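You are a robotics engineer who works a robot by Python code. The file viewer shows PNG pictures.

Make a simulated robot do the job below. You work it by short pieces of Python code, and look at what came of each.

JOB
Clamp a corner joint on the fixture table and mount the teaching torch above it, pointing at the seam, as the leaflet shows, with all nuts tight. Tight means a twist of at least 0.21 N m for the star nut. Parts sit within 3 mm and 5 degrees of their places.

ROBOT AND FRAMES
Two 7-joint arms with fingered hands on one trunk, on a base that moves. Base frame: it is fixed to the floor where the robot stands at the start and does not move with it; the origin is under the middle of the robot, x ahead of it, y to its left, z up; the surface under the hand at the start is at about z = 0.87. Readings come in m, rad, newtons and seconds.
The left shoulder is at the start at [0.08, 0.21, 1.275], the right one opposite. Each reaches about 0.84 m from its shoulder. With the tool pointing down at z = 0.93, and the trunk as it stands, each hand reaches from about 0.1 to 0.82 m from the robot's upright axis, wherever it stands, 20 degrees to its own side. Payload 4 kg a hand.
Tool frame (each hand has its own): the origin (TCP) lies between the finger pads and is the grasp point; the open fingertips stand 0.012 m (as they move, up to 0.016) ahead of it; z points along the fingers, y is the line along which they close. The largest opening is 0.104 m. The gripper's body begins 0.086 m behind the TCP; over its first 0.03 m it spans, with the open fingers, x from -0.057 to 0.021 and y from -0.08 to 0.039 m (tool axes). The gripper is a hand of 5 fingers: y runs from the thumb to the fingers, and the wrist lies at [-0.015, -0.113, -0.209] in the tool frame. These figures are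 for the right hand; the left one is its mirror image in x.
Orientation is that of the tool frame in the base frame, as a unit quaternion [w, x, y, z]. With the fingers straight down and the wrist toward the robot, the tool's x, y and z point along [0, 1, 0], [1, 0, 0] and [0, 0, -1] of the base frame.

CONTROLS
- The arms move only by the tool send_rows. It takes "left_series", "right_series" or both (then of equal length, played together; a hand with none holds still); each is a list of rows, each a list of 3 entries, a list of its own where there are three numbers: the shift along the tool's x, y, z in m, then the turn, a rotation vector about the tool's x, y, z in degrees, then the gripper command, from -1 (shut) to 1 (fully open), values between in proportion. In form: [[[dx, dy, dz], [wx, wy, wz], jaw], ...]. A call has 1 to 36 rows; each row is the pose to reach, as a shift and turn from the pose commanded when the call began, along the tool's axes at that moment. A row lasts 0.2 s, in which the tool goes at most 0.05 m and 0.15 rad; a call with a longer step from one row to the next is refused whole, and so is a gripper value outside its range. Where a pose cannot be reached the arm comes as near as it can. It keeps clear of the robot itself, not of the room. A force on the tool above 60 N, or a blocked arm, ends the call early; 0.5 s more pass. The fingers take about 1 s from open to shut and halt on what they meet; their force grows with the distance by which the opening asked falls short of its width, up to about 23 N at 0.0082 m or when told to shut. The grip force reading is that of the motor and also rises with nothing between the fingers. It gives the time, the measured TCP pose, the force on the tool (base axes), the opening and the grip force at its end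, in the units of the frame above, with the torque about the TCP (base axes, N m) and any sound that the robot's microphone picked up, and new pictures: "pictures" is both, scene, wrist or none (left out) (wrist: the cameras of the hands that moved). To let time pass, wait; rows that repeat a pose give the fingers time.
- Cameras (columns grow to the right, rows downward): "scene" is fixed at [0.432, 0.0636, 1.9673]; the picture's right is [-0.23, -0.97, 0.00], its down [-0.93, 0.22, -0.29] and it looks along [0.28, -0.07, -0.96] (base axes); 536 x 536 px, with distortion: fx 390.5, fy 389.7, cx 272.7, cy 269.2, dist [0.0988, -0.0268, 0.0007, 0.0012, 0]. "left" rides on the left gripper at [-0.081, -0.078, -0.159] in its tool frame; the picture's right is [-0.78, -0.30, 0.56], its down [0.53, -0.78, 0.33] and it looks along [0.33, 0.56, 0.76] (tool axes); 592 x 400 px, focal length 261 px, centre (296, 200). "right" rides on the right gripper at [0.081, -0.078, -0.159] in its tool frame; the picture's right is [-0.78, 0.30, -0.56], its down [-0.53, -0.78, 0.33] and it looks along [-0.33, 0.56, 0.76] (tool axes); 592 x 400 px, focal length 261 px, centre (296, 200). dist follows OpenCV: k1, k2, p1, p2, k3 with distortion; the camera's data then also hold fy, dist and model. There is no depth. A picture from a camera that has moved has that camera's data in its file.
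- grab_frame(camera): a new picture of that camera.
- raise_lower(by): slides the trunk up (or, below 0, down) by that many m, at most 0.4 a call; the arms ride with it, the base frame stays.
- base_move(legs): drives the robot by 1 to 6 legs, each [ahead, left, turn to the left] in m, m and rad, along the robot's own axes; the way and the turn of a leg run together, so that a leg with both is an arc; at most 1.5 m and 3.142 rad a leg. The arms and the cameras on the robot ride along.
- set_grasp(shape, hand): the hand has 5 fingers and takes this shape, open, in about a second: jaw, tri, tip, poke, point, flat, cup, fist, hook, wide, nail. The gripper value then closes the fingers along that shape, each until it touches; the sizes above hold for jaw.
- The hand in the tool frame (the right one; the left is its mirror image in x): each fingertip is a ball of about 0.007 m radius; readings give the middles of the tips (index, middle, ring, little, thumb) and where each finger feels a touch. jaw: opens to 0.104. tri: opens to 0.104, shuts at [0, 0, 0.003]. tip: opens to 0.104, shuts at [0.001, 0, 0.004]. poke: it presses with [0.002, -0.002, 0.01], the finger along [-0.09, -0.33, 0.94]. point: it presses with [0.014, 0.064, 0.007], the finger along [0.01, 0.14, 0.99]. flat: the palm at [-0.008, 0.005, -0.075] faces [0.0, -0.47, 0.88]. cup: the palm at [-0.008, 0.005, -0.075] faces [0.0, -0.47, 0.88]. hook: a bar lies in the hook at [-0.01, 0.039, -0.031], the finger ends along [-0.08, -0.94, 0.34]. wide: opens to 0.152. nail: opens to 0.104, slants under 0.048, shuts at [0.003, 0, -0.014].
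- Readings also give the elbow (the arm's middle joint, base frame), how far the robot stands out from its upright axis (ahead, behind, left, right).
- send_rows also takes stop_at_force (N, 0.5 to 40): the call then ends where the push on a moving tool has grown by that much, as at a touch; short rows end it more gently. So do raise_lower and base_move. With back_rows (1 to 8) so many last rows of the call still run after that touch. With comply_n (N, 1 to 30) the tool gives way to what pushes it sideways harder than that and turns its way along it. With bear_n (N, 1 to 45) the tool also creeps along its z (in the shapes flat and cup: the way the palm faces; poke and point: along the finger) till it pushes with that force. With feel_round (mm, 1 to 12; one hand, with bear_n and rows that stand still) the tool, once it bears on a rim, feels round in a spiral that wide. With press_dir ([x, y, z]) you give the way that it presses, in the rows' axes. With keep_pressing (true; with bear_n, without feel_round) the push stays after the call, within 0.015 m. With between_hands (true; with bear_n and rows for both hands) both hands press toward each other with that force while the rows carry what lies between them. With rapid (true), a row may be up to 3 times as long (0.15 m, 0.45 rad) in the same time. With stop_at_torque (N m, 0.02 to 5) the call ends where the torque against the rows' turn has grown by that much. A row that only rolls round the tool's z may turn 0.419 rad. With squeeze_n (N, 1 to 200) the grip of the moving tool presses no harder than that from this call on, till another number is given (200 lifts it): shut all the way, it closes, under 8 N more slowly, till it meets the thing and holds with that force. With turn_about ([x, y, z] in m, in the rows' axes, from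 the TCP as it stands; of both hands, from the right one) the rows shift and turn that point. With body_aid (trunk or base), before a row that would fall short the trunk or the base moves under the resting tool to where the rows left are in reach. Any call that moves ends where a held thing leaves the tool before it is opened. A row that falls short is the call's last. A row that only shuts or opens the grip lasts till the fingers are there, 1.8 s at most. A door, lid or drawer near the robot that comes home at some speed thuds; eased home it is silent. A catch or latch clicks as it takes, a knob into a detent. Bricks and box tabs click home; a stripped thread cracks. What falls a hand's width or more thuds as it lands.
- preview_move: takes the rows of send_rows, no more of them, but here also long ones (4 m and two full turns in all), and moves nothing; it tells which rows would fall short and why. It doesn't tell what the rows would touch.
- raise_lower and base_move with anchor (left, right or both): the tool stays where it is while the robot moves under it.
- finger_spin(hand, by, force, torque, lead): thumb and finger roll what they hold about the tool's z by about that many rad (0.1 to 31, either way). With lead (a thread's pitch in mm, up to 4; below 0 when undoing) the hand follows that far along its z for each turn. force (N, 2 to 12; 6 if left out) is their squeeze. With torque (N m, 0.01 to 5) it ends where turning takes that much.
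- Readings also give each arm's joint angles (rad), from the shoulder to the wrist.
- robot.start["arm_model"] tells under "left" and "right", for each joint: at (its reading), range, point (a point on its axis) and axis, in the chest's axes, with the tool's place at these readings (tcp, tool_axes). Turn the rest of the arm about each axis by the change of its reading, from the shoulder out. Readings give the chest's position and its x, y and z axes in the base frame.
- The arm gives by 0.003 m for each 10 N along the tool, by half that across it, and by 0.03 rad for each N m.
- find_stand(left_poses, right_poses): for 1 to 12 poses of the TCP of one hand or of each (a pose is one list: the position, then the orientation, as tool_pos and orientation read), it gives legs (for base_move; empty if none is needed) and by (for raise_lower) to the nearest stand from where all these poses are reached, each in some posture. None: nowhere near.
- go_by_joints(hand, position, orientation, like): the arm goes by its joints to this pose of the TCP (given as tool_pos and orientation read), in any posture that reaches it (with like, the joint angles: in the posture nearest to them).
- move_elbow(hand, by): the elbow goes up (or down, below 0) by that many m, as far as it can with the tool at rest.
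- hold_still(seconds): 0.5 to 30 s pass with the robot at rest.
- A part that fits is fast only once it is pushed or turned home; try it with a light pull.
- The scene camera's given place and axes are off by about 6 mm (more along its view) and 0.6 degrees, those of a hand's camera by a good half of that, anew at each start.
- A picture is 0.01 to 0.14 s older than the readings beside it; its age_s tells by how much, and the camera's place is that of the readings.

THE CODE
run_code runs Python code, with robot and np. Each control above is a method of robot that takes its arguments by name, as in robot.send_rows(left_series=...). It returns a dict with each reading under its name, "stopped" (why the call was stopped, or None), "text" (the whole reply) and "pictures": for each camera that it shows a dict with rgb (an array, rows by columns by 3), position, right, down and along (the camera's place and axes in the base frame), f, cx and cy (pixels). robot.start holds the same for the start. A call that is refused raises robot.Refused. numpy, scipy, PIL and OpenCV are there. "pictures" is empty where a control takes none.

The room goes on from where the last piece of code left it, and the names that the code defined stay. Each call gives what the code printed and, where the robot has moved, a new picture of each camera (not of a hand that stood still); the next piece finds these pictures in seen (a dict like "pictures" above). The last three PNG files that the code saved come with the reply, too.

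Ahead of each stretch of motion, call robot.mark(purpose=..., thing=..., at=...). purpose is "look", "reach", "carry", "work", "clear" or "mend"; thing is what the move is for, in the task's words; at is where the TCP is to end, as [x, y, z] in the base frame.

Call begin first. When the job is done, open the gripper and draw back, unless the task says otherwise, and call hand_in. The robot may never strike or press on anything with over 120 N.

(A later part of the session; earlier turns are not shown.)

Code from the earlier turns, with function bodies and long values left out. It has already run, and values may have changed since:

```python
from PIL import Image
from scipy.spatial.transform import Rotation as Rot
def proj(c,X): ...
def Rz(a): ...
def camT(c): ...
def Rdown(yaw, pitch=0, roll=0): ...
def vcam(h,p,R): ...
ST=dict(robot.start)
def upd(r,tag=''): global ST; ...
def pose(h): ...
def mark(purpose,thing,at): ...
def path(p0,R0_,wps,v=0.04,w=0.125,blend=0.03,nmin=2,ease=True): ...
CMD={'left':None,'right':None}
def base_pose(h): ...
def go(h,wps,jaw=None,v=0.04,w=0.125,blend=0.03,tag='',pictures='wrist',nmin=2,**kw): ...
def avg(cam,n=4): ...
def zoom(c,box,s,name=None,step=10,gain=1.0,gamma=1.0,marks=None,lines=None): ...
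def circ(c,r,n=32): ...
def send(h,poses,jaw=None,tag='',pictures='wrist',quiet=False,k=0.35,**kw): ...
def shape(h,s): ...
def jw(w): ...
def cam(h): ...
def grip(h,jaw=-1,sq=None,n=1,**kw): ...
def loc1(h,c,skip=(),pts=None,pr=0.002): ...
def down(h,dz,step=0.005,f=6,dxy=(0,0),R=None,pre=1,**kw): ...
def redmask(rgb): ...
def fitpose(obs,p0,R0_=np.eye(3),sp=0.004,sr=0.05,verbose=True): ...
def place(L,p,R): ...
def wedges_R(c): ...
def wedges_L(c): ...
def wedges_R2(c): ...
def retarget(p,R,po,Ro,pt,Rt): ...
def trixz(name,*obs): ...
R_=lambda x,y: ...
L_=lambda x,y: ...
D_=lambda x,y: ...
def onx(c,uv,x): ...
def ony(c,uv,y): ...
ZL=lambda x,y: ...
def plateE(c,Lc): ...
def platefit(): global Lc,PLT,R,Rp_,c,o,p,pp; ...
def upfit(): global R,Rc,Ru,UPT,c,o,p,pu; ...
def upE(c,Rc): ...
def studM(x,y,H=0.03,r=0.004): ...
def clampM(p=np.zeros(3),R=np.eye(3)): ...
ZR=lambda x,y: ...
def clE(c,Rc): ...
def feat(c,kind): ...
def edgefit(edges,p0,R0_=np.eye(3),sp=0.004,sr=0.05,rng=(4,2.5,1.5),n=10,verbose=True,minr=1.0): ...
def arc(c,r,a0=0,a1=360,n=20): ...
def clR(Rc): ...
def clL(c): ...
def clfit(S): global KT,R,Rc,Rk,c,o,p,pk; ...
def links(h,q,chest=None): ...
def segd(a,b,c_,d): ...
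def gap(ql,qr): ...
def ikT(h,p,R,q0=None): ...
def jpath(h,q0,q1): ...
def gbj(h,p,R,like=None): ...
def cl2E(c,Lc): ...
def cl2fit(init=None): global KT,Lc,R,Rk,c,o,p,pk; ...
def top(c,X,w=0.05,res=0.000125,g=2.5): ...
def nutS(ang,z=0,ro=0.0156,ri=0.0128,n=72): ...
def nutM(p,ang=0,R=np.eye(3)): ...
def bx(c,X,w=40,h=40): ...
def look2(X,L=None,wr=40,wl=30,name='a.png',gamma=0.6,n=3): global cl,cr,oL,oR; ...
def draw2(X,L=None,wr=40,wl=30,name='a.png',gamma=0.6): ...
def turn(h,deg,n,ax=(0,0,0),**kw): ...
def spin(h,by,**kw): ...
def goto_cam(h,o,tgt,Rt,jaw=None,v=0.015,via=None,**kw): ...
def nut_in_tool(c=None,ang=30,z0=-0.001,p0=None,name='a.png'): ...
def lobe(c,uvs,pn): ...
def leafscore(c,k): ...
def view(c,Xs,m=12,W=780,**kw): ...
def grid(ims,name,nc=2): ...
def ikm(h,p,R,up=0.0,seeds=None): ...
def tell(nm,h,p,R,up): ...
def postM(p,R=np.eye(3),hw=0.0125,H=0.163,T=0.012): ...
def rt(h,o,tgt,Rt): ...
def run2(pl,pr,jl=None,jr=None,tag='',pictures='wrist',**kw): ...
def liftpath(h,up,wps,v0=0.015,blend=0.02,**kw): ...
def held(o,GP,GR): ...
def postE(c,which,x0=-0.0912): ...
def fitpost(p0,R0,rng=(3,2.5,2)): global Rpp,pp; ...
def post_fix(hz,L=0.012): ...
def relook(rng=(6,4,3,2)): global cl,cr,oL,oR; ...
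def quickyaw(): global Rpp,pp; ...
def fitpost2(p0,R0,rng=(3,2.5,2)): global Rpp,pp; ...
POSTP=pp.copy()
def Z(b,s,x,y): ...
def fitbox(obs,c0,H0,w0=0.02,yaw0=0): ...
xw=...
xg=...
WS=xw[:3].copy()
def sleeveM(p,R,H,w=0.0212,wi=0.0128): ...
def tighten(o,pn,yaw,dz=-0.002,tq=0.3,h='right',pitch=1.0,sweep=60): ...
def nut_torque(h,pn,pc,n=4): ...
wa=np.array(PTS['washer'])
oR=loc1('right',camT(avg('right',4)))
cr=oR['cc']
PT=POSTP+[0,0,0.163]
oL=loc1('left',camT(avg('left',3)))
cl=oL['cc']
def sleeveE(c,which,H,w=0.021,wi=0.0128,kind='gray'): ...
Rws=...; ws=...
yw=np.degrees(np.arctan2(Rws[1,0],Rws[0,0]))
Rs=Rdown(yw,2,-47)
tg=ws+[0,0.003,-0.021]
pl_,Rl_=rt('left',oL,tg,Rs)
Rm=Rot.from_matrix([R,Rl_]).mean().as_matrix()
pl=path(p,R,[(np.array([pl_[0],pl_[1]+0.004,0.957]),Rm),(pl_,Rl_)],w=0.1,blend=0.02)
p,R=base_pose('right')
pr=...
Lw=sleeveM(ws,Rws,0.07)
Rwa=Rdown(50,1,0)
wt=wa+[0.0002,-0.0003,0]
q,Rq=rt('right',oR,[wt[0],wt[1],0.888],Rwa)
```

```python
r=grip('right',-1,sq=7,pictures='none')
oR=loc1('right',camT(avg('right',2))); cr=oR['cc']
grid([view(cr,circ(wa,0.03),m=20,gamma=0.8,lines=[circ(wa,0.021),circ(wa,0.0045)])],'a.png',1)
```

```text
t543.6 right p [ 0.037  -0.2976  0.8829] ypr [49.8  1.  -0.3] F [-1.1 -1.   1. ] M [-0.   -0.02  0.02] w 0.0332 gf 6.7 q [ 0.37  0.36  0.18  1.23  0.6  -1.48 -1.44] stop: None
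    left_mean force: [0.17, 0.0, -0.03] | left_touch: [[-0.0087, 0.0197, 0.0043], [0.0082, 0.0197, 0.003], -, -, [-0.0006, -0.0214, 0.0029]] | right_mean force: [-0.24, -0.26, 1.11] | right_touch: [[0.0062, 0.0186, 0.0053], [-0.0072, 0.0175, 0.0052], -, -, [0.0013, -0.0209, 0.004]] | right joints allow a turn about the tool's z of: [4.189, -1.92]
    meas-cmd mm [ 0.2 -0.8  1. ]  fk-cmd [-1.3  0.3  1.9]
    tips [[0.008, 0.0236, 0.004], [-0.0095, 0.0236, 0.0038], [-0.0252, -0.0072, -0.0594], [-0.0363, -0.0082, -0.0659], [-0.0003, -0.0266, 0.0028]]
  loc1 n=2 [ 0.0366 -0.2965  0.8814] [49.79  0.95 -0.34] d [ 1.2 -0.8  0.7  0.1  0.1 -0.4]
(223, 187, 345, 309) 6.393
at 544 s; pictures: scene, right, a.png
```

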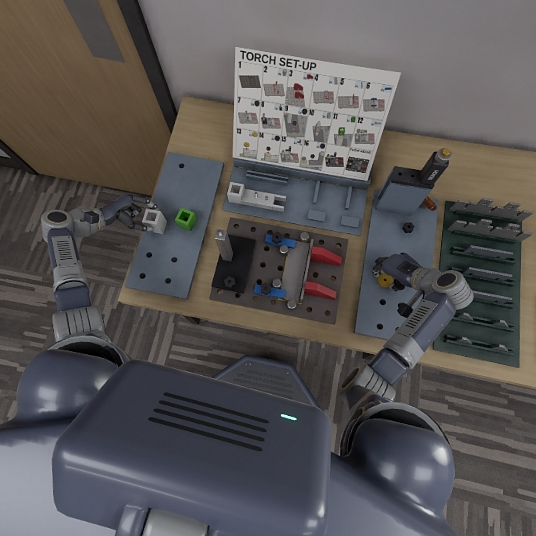

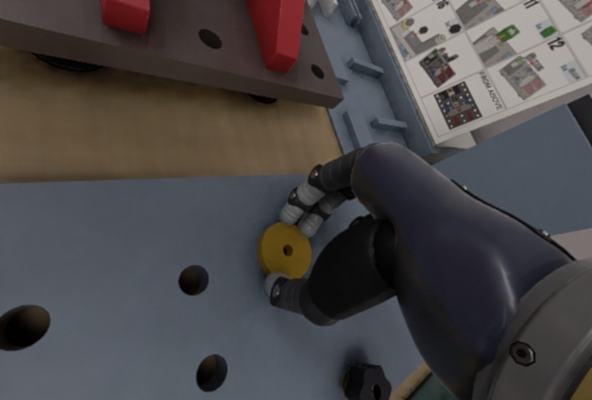

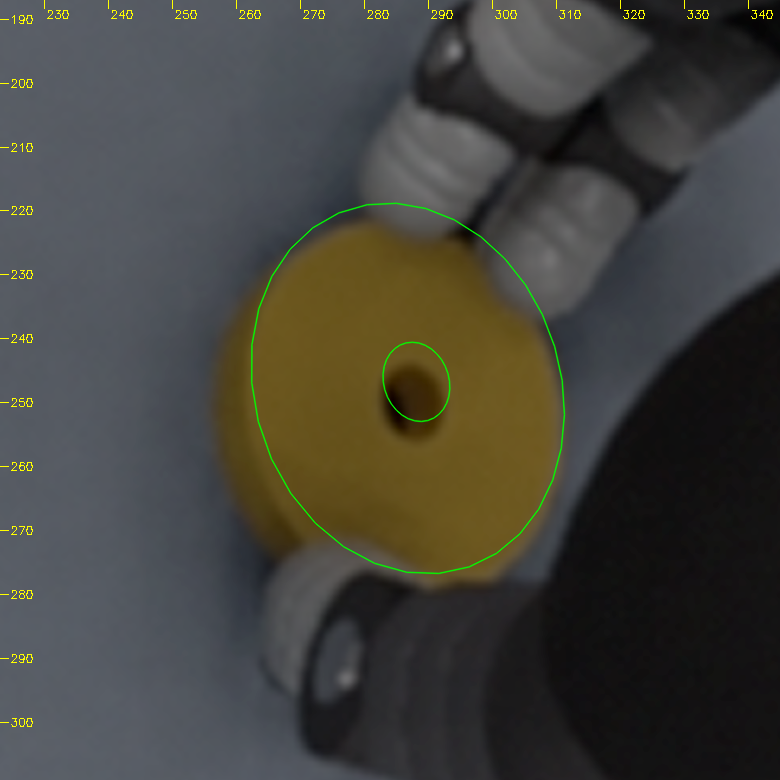

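```python
def washfit(c,p0,R0=np.eye(3),**kw):
    return edgefit([(c,'yellow',arc([0,0,0],0.021,*a),None) for a in kw.pop('arcs')]+[(c,'gray',circ([0,0,0],0.0043),None)],p0,R0,**kw)
img0=cr['rgb'].copy()
mark('carry','white sleeve',[0.002,0.153,0.968])
pl,Rl=base_pose('left'); pr,Rr=base_pose('right')
r=run2(path(pl,Rl,[(pl+[0,0,0.03],Rl)],v=0.012),path(pr,Rr,[(pr+[0,0,0.02],Rr)],v=0.008),pictures='none')
a=avg('right',2); upd(robot.hold_still(seconds=3)); print(ST['right_touch'],ST['right_mean force'],ST['left_mean force']); b=avg('right',2)
ims=[zoom(dict(rgb=x),(245,205,325,285),6.5,gamma=0.7) for x in (img0,a['rgb'],b['rgb'])]
Image.fromarray(np.hstack(ims)).save('a.png')
```

```text
t545.0 left p [0.0733 0.3871 0.936 ] ypr [ -0.1   2.  -46.8] F [-0.8 -0.  -1. ] M [0.02 0.01 0.01] w 0.0369 gf 11.6 q [ 1.07  0.72 -0.65  0.69  1.48 -1.31 -0.67] stop: stopped in row 5 (right hand): the held thing left the tool; the commanded pose is now the measured one
    left_touch: [[-0.0084, 0.02, 0.004], [0.0082, 0.0199, 0.0027], -, -, [-0.0002, -0.0219, 0.0028]] | left joints allow a turn about the tool's z of: [0.349, -2.269] | right joints allow a turn about the tool's z of: [4.189, -1.92] | stopped in row 5 (right hand): the held thing left the tool; the commanded pose is now the measured one
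    meas-cmd mm [  0.7  -0.  -12.4]
t545.0 right p [ 0.0366 -0.2955  0.8937] ypr [49.8  1.  -0.3] F [-0.1  0.3  0.2] M [-0.01 -0.02 -0.01] w 0.0154 gf 0.1 q [ 0.36  0.36  0.18  1.26  0.6  -1.5  -1.42] stop: stopped in row 5 (right hand): the held thing left the tool; the commanded pose is now the measured one
    left_touch: [[-0.0084, 0.02, 0.004], [0.0082, 0.0199, 0.0027], -, -, [-0.0002, -0.0219, 0.0028]] | left joints allow a turn about the tool's z of: [0.349, -2.269] | right joints allow a turn about the tool's z of: [4.189, -1.92] | stopped in row 5 (right hand): the held thing left the tool; the commanded pose is now the measured one
    meas-cmd mm [-0.2  1.4 -8.4]
[[0.0062, 0.0186, 0.0053], [-0.0072, 0.0175, 0.0052], None, None, [0.0013, -0.0209, 0.004]] [0.08, -0.02, -0.18] [0.06, 0.26, -2.13]
at 548 s; pictures: scene, right, left, a.png
```

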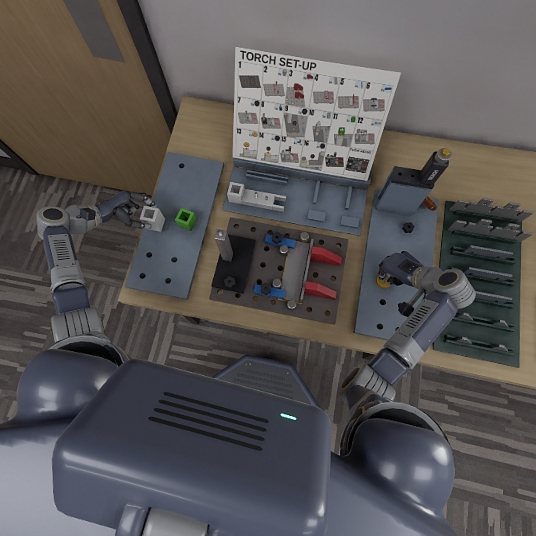

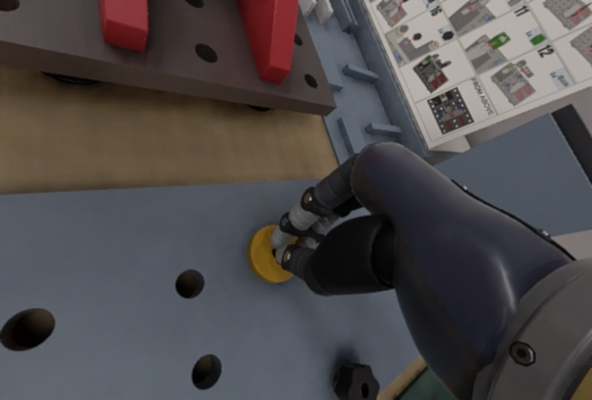

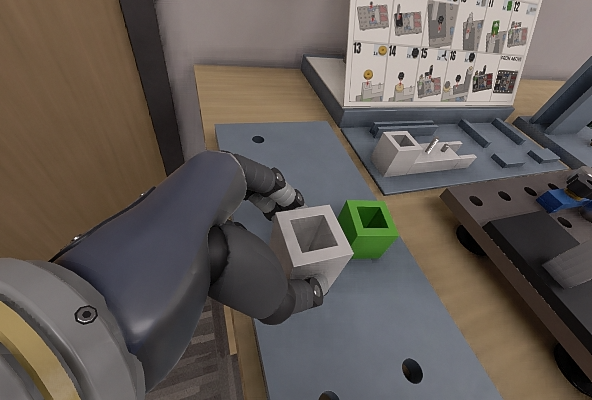

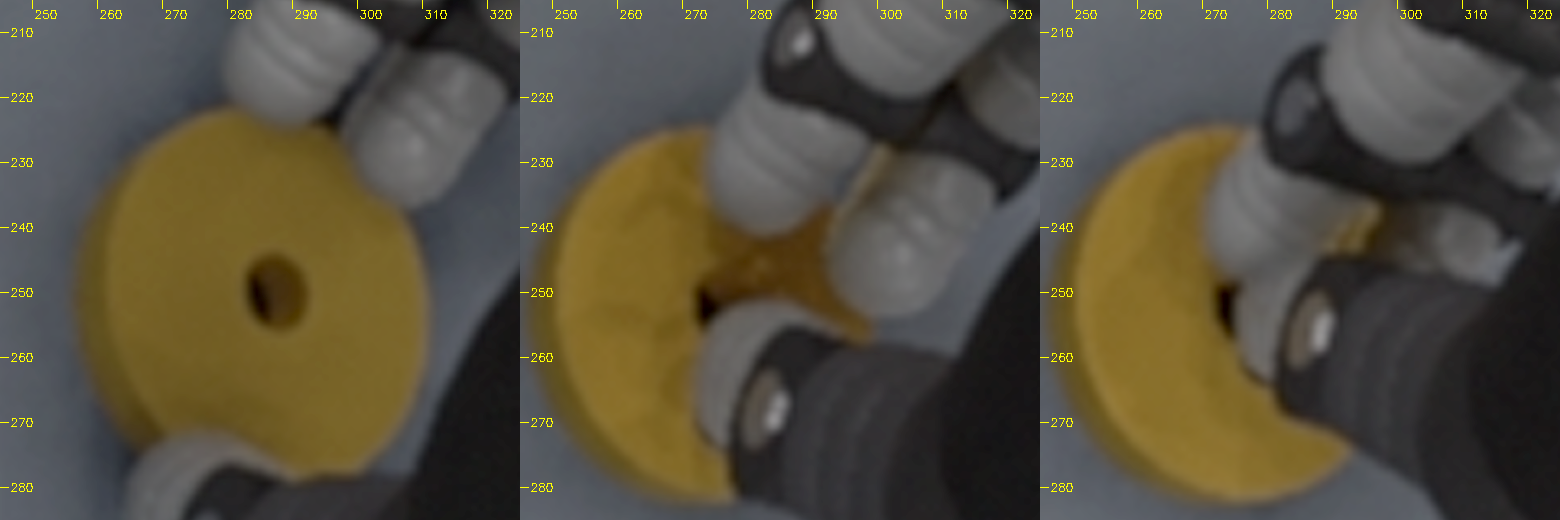

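```python
mark('mend','washer',[wa[0],wa[1],0.881])
p,R=pose('right'); CMD['right']=None
r=go('right',[(p+[0,0,0.01],Rdown(50,0,0))],jaw=jw(0.052),nmin=2,pictures='none')
shape('right','nail'); 
oR=loc1('right',camT(avg('right',3))); cr=oR['cc']
wa2,_=edgefit([(cr,'yellow',arc([0,0,0],0.021,-100,80,30),None),(cr,'gray',circ([0,0,0],0.0043),None)],wa+[-0.001,0.001,0],sp=[0.004,0.004,0.0002],sr=0.001,rng=(5,3,2))
grid([view(cr,circ(wa,0.03),m=50,gamma=0.8,lines=[circ(wa2,0.021),circ(wa2,0.0045)])],'a.png',1)
```

```text
t549.4 right p [ 0.0373 -0.2978  0.9041] ypr [49.9 -0.  -0.2] F [-0.7 -0.4  0.9] M [ 0.01  0.   -0.03] w 0.05 gf 0.1 q [ 0.36  0.37  0.17  1.29  0.57 -1.53 -1.38] stop: None
    left_touch: [[-0.0087, 0.0198, 0.0042], [0.0081, 0.0201, 0.0031], -, -, [0.0001, -0.0222, 0.003]] | right joints allow a turn about the tool's z of: [4.189, -2.094]
    meas-cmd mm [ 1.  -2.1  0.1]  fk-cmd [ 0.3 -1.2  2.8]
nail 0.0979 [[0.0008, 0.0584, 0.0028], [-0.0094, -0.003, -0.0452], [-0.0255, -0.0071, -0.0564], [-0.0353, -0.0079, -0.0625], [0.0002, -0.0587, 0.0021]]
  loc1 n=2 [ 0.0363 -0.2963  0.903 ] [49.79 -0.11 -0.07] d [ 1.3 -0.3  0.6 -0.2 -0.4  0.1]
edgefit [ 0.033  -0.2959  0.8782] rot deg [-0.    0.01  0.  ] sd [0.2 0.1 0.2] [0.1 0.1 0.1] res [(30, 0.1), (33, 0.2)]
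(182, 165, 358, 341) 4.432
at 552 s; pictures: scene, right, a.png
```

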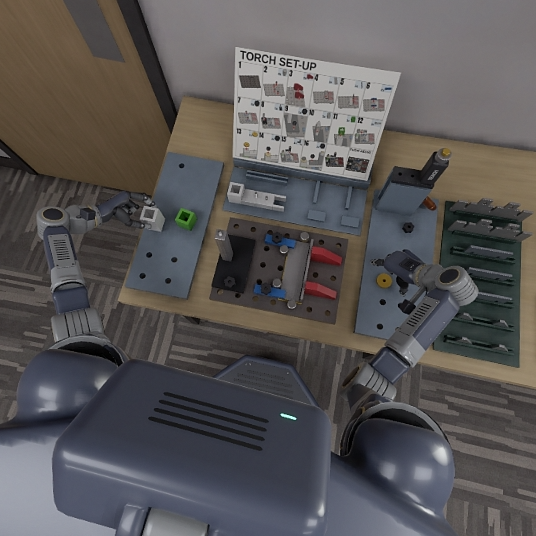

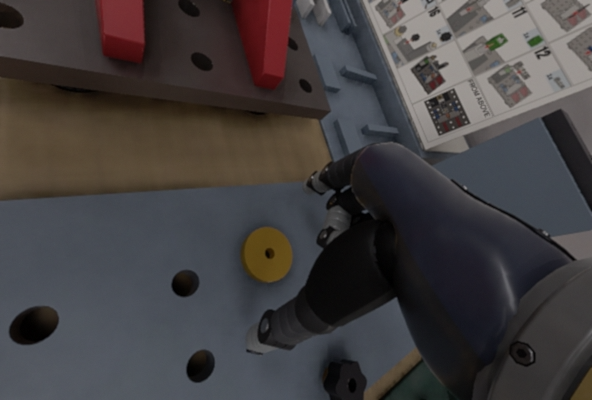

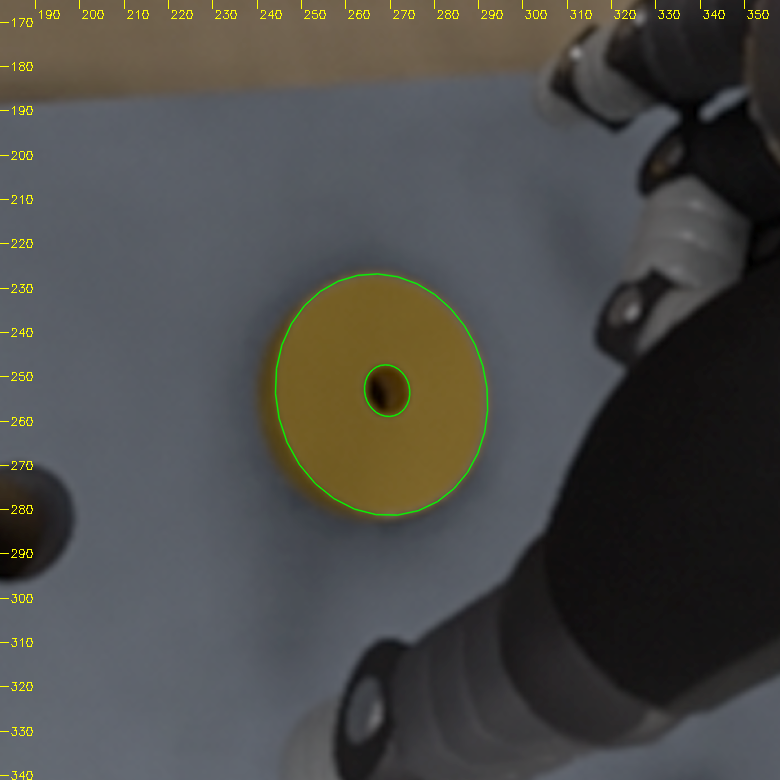

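```python
Rwa=Rdown(50,0,0)
q,Rq=rt('right',oR,[wa2[0],wa2[1],0.897],Rwa)
r=go('right',[(q,Rq)],jaw=jw(0.052),nmin=4,pictures='none'); print(ST['right_fingertips'])
oR=loc1('right',camT(avg('right',3))); cr=oR['cc']
tips=np.array(ST['right_fingertips']); TP=oR['pose'][0]+tips@oR['pose'][1].T; print(TP[[0,4]],(TP[0]+TP[4])/2-wa2)
grid([view(cr,circ(wa,0.03),m=30,gamma=0.8,lines=[circ(wa2,0.021),circ(wa2,0.0045),circ(TP[0],0.007),circ(TP[4],0.007)])],'a.png',1)
```

```text
t556.2 right p [ 0.0337 -0.2961  0.8985] ypr [50.1 -0.  -0.2] F [ 0.2  0.1 -0.5] M [ 0.    0.   -0.02] w 0.0521 gf 0.0 q [ 0.37  0.36  0.17  1.28  0.58 -1.53 -1.4 ] stop: None
    left_touch: [[-0.0096, 0.02, 0.0043], [0.0084, 0.0203, 0.0026], -, -, [-0.0003, -0.0224, 0.0033]] | right joints allow a turn about the tool's z of: [4.189, -2.094]
    meas-cmd mm [ 0.3 -0.   0.4]  fk-cmd [-1.1 -0.4  1.4]
[[0.0001, 0.0326, -0.0115], [-0.0091, -0.0038, -0.0473], [-0.0255, -0.0071, -0.0564], [-0.0353, -0.0079, -0.0625], [-0.0005, -0.0341, -0.0115]]
  loc1 n=2 [ 0.0324 -0.2958  0.8956] [50.26 -0.11  0.04] d [-0.5 -0.8 -0.4 -0.2  0.2 -0. ]
[[ 0.0532 -0.2707  0.907 ]
 [ 0.011  -0.3223  0.9071]] [-0.0009 -0.0006  0.0288]
(211, 182, 348, 319) 5.693
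at 556 s; pictures: scene, right, a.png
```

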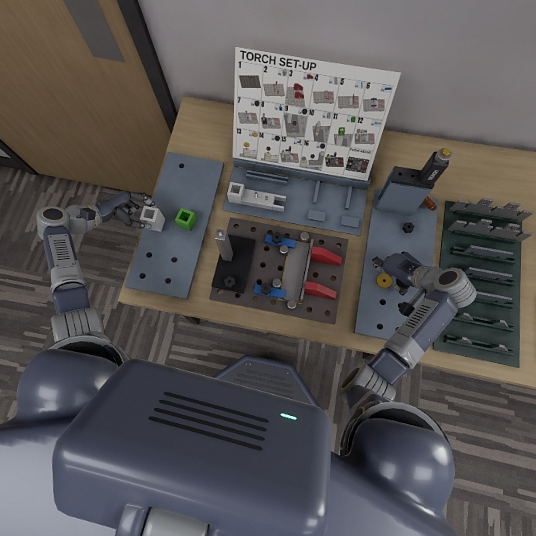

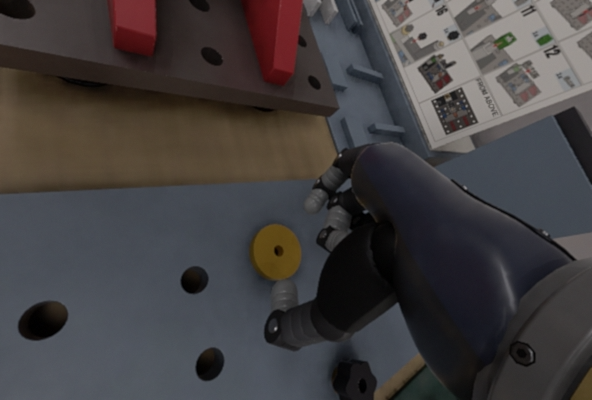

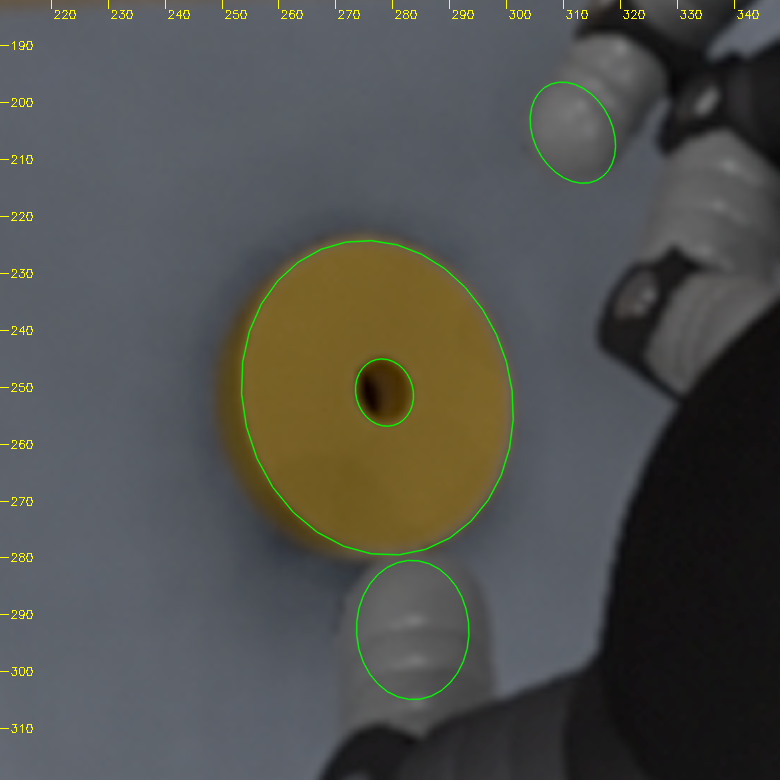

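```python
p,R=base_pose('right')
r=go('right',[(p+[0.0007,0.0002,-0.026],R)],v=0.012,nmin=3,pictures='none')
p,R=base_pose('right')
r=send('right',[(p,R)]*4,bear_n=3,pictures='none'); print(ST['right_fingertips'])
oR=loc1('right',camT(avg('right',2))); cr=oR['cc']
tips=np.array(ST['right_fingertips']); TP=oR['pose'][0]+tips@oR['pose'][1].T; print(TP[[0,4]],(TP[0]+TP[4])/2-wa2)
grid([view(cr,circ(wa,0.03),m=30,gamma=0.8,lines=[circ(wa2,0.021),circ(wa2,0.0045),circ(TP[0],0.007),circ(TP[4],0.007)])],'a.png',1)
```

```text
t557.7 right p [ 0.0332 -0.295   0.8713] ypr [50.2 -0.  -0.2] F [ 1.1 -0.8 -0.8] M [-0.   -0.02  0.  ] w 0.0524 gf 0.0 q [ 0.36  0.35  0.17  1.2   0.58 -1.46 -1.45] stop: None
    left_touch: [[-0.0087, 0.0194, 0.0041], [0.0091, 0.0207, 0.0033], -, -, [0.0004, -0.0216, 0.0028]] | right joints allow a turn about the tool's z of: [4.014, -1.92]
    meas-cmd mm [-1.   0.9 -0.9]  fk-cmd [-0.6  1.   1.4]
t558.8 right p [ 0.0358 -0.2962  0.8689] ypr [50.2 -0.  -0.2] F [0.2 0.2 0.7] M [0. 0. 0.] w 0.0524 gf 0.0 q [ 0.37  0.36  0.17  1.19  0.58 -1.44 -1.46] stop: None
    left_mean force: [-0.09, -0.1, -1.59] | left_touch: [[-0.0092, 0.0202, 0.0049], [0.009, 0.0193, 0.004], -, -, [-0.0005, -0.0218, 0.003]] | right_mean force: [-0.09, -0.02, 0.11] | right joints allow a turn about the tool's z of: [4.014, -1.92]
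    meas-cmd mm [ 1.9 -0.7 -3. ]  fk-cmd [ 0.7 -0.7 -2.1]
[[0.0001, 0.0326, -0.0115], [-0.0091, -0.0038, -0.0473], [-0.0255, -0.0071, -0.0564], [-0.0353, -0.0079, -0.0625], [-0.0005, -0.0341, -0.0115]]
  loc1 n=2 [ 0.0339 -0.2954  0.8659] [50.27 -0.2   0.01] d [-0.1 -0.1 -0.  -0.1 -0.   0.1]
[[ 0.0547 -0.2702  0.8773]
 [ 0.0125 -0.3219  0.8775]] [ 0.0006 -0.0002 -0.0008]
(227, 171, 374, 318) 5.306
at 559 s; pictures: scene, right, a.png
```

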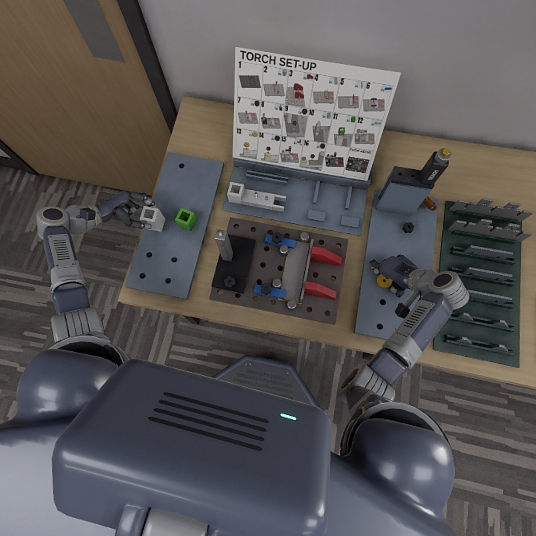

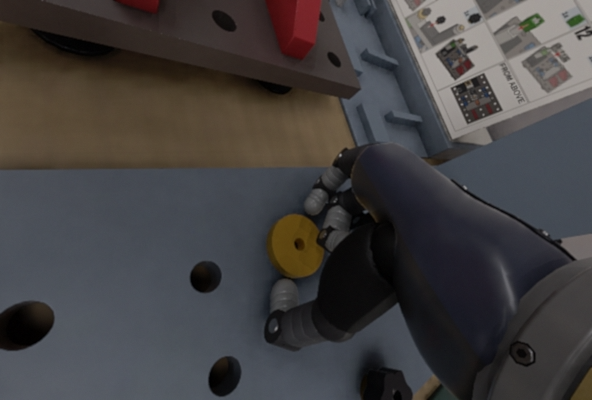

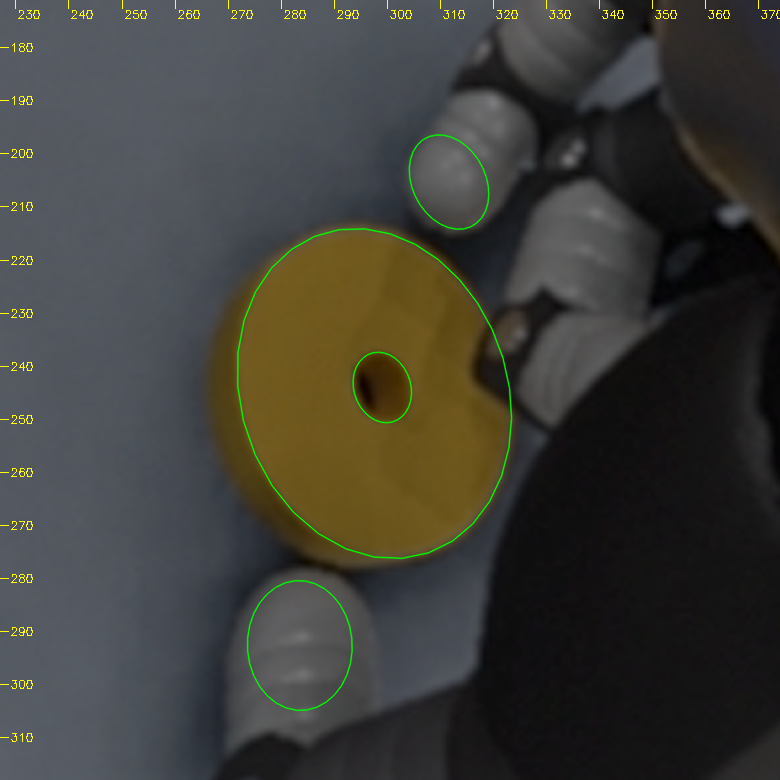

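```python
p,R=base_pose('right')
r=send('right',[(p,R)]*6,[jw(0.052)]*4+[-1,-1],bear_n=3,squeeze_n=5,pictures='none'); print(ST['right_fingertips'])
oR=loc1('right',camT(avg('right',2))); cr=oR['cc']
tips=np.array(ST['right_fingertips']); TP=oR['pose'][0]+tips@oR['pose'][1].T; print(TP[[0,4]],(TP[0]+TP[4])/2-wa2)
grid([view(cr,circ(wa,0.03),m=30,gamma=0.8,lines=[circ(wa2,0.021),circ(wa2,0.0045),circ(TP[0],0.007),circ(TP[4],0.007)])],'a.png',1)
```

```text
t560.5 right p [ 0.0342 -0.2954  0.8654] ypr [50.2 -0.  -0.2] F [-0.3  0.1  0. ] M [-0.   -0.04  0.  ] w 0.0397 gf 4.9 q [ 0.37  0.36  0.17  1.18  0.58 -1.44 -1.46] stop: None
    left_mean force: [-0.04, -0.22, -2.07] | left_touch: [[-0.0093, 0.0205, 0.0039], [0.0087, 0.0187, 0.0046], -, -, [0.0, -0.0221, 0.0032]] | right_mean force: [-0.34, 0.0, 1.5] | right_touch: [[0.0013, 0.0207, -0.0122], -, -, -, [0.0015, -0.0211, -0.0124]] | right joints allow a turn about the tool's z of: [4.014, -1.92]
    meas-cmd mm [-1.6  0.8 -3.5]  fk-cmd [-1.4  0.1 -1.2]
[[0.0014, 0.0266, -0.0142], [-0.0091, -0.0038, -0.0473], [-0.0255, -0.0071, -0.0564], [-0.0353, -0.0079, -0.0625], [0.0011, -0.0276, -0.0148]]
  loc1 n=1 [ 0.0327 -0.2961  0.8644] [50.23 -0.21  0.03] d [ 0.3  0.3  0.1  0.1 -0.1 -0.1]
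[[ 0.0486 -0.2747  0.8785]
 [ 0.0142 -0.3166  0.8793]] [-0.0016  0.0002  0.0007]
(229, 169, 376, 316) 5.306
at 560 s; pictures: scene, right, a.png
```

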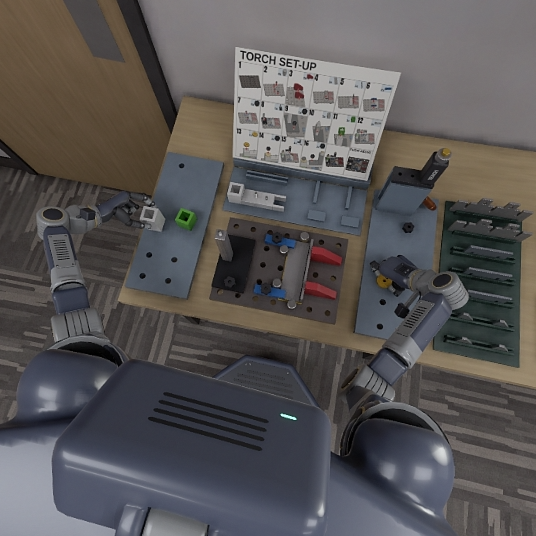

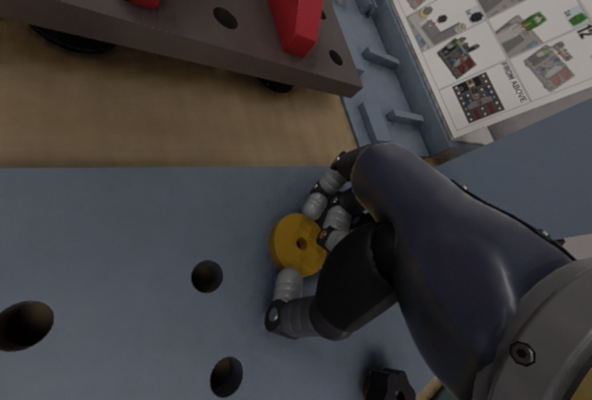

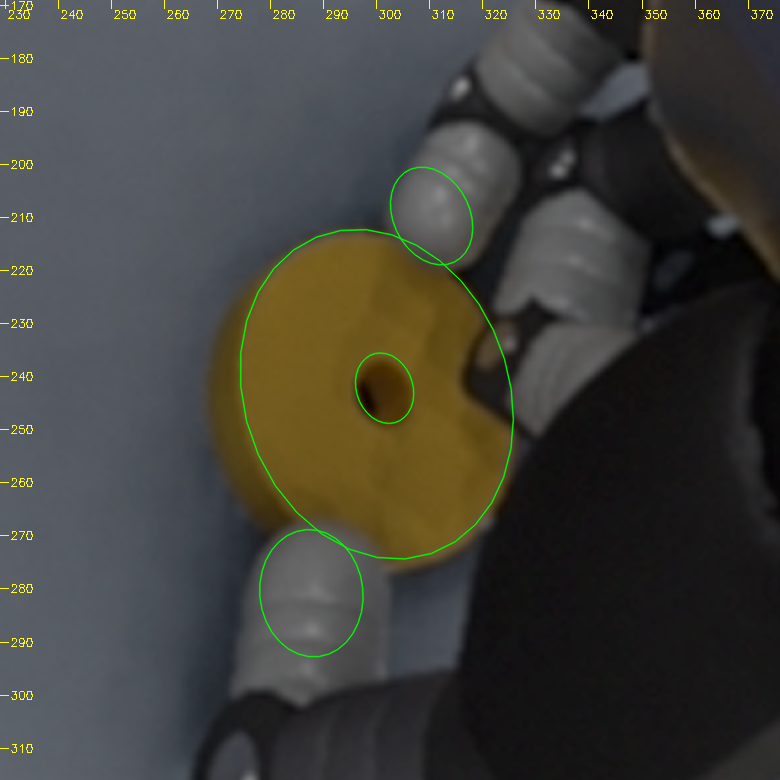

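```python
p,R=base_pose('right')
r=send('right',[(p,R)]*7,jw(0.047),bear_n=3,pictures='none'); print(ST['right_fingertips'])
oR=loc1('right',camT(avg('right',2))); cr=oR['cc']
tips=np.array(ST['right_fingertips']); TP=oR['pose'][0]+tips@oR['pose'][1].T; print(TP[[0,4]],(TP[0]+TP[4])/2-wa2)
grid([view(cr,circ(wa,0.03),m=30,gamma=0.8,lines=[circ(wa2,0.021),circ(wa2,0.0045),circ(TP[0],0.007),circ(TP[4],0.007)])],'a.png',1)
```

```text
t562.8 right p [ 0.0346 -0.2957  0.8637] ypr [50.1 -0.2  0. ] F [-0.5  0.2  1.9] M [-0.08 -0.02 -0.04] w 0.0478 gf 0.1 q [ 0.36  0.36  0.17  1.18  0.58 -1.43 -1.46] stop: None
    left_mean force: [0.0, 0.05, -1.99] | left_touch: [[-0.0088, 0.0202, 0.0042], [0.0089, 0.0196, 0.0038], -, -, [0.0001, -0.0218, 0.0025]] | right_mean force: [-0.54, 0.22, 2.35] | right_touch: [[0.0045, 0.0278, -0.0063], -, -, -, [-0.0034, -0.0262, -0.006]] | right joints allow a turn about the tool's z of: [4.014, -1.92]
    meas-cmd mm [ 0.3 -0.3 -1.7]  fk-cmd [0.3 0.3 0.6]
[[0.0012, 0.0315, -0.0135], [-0.0091, -0.0038, -0.0473], [-0.0255, -0.0071, -0.0564], [-0.0353, -0.0079, -0.0625], [0.0005, -0.0312, -0.0152]]
  loc1 n=1 [ 0.0339 -0.2947  0.8621] [50.24 -0.28  0.06] d [-0.5  0.1  0.2  0.   0.1  0.1]
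[[ 0.0531 -0.2697  0.8755]
 [ 0.0136 -0.3183  0.8775]] [ 0.0004  0.0019 -0.0018]
(229, 170, 378, 319) 5.235
at 563 s; pictures: scene, right, a.png
```

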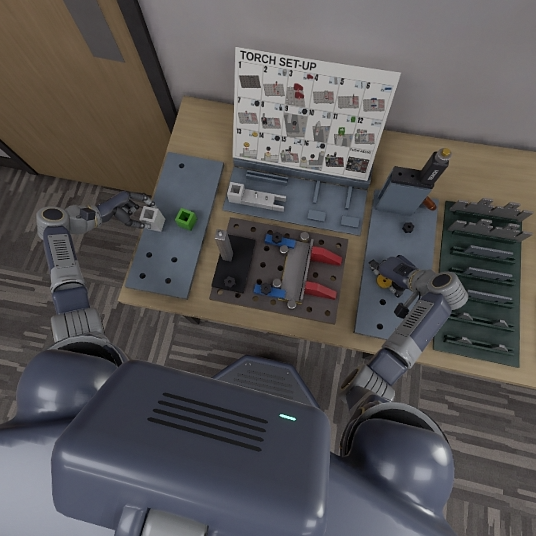

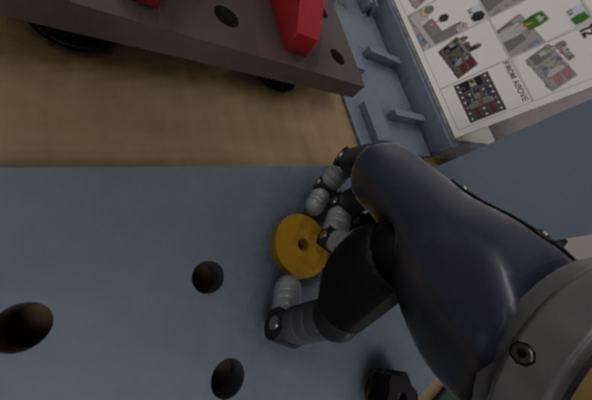

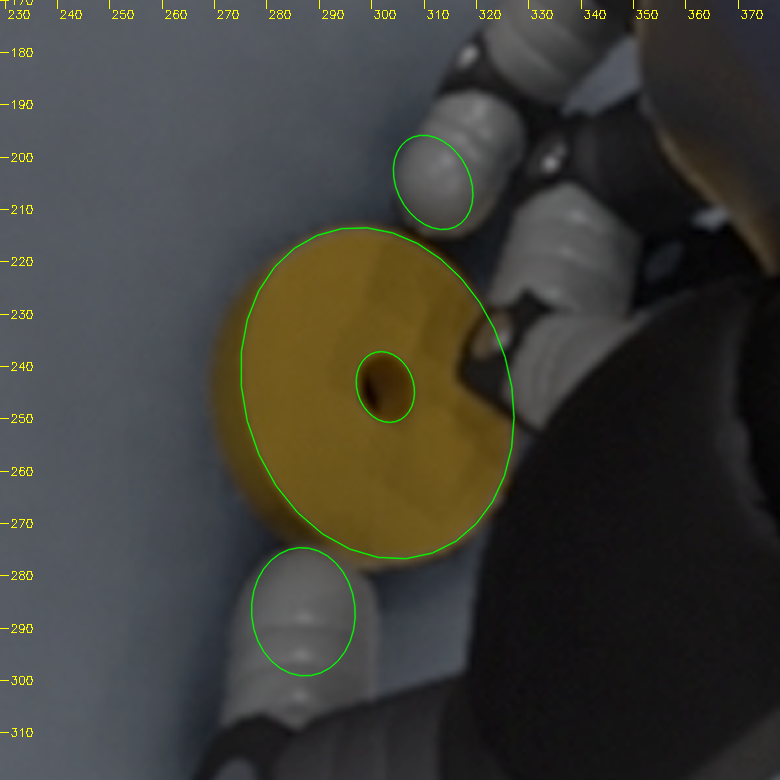

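```python
p,R=base_pose('right')
r=send('right',[(p,R)]*2,-1,bear_n=3,squeeze_n=5,pictures='none'); print(ST['right_fingertips'])
oR=loc1('right',camT(avg('right',2))); cr=oR['cc']
tips=np.array(ST['right_fingertips']); TP=oR['pose'][0]+tips@oR['pose'][1].T; print(TP[[0,4]],(TP[0]+TP[4])/2-wa2)
grid([view(cr,circ(wa,0.03),m=30,gamma=0.8,lines=[circ(wa2,0.021),circ(wa2,0.0045),circ(TP[0],0.007),circ(TP[4],0.007)])],'a.png',1)
```

```text
t564.1 right p [ 0.0338 -0.2962  0.8631] ypr [50.1  0.1 -0.1] F [ 0.6 -0.1  3.3] M [ 0.07 -0.04  0.01] w 0.037 gf 4.8 q [ 0.37  0.36  0.17  1.17  0.58 -1.43 -1.47] stop: None
    left_mean force: [-0.25, -0.01, -1.94] | left_touch: [[-0.0075, 0.0198, 0.004], [0.0091, 0.0187, 0.0049], -, -, [-0.0009, -0.0226, 0.0038]] | right_mean force: [0.08, 0.11, 2.87] | right_touch: [[0.003, 0.0205, -0.0115], -, -, -, [0.0032, -0.0211, -0.0149]] | right joints allow a turn about the tool's z of: [4.014, -1.92]
    meas-cmd mm [-0.8 -0.5 -0.6]  fk-cmd [-3.1 -0.7  2. ]
[[0.0021, 0.0257, -0.0141], [-0.0086, -0.0047, -0.0533], [-0.0254, -0.0075, -0.0609], [-0.036, -0.0071, -0.067], [0.0021, -0.027, -0.0148]]
  loc1 n=1 [ 0.0333 -0.2954  0.8615] [50.27 -0.08  0.03] d [ 0.5  0.6  0.2  0.2 -0.1 -0.1]
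[[ 0.0481 -0.2743  0.8756]
 [ 0.0144 -0.3149  0.8763]] [-0.0018  0.0013 -0.0023]
(230, 169, 378, 317) 5.27
at 564 s; pictures: scene, right, a.png
```

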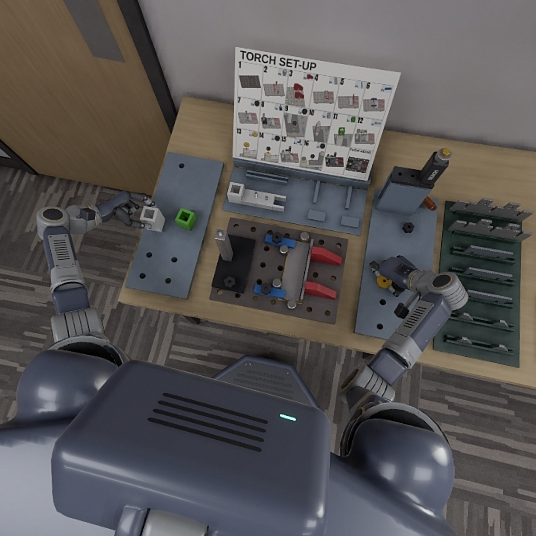

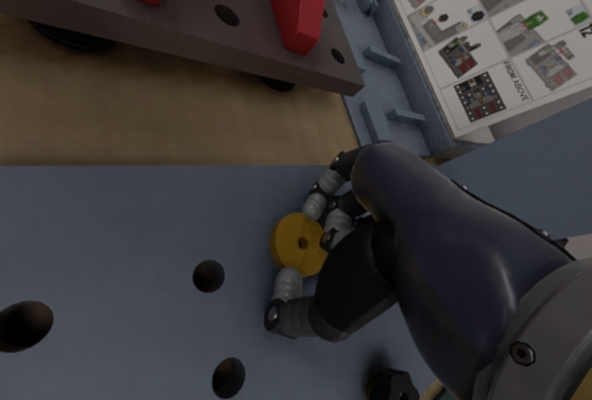

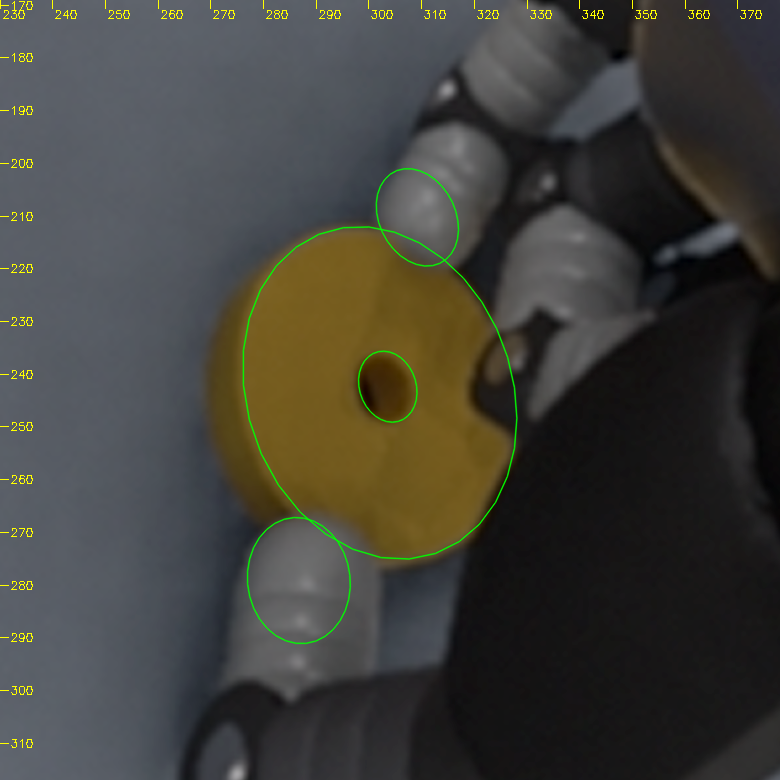

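```python
p,R=base_pose('right'); img0=cr['rgb'].copy()
mark('carry','washer',[-0.05,-0.08,1.09])
r=send('right',[(p+[0,0,z],R) for z in (0.006,0.014,0.02)],pictures='none')
a=avg('right',2); r=upd(robot.hold_still(seconds=4)); print(r.get('right_touch'),r['right_mean force']); b=avg('right',2)
ims=[zoom(dict(rgb=x),(260,200,340,290),6.5,gamma=0.7) for x in (img0,a['rgb'],b['rgb'])]
Image.fromarray(np.hstack(ims)).save('a.png')
```

```text
t565.2 right p [ 0.0344 -0.2954  0.8824] ypr [50.4 -0.  -0.2] F [-0.  -0.1 -0.3] M [ 0.03  0.   -0.04] w 0.0358 gf 5.0 q [ 0.36  0.36  0.17  1.24  0.58 -1.48 -1.43] stop: None
    left_touch: [[-0.0086, 0.0204, 0.004], [0.0083, 0.0201, 0.004], -, -, [-0.0002, -0.0219, 0.0031]] | right_touch: [[0.0018, 0.0203, -0.0133], -, -, -, [0.0031, -0.0194, -0.0151]] | right joints allow a turn about the tool's z of: [4.014, -1.92]
    meas-cmd mm [ 0.6  0.7 -0.7]  fk-cmd [-3.5  0.5  1.3]
[[0.0001, 0.0196, -0.0138], None, None, None, [0.0023, -0.0212, -0.0143]] [0.05, -0.01, -0.94]
at 569 s; pictures: scene, right, a.png
```

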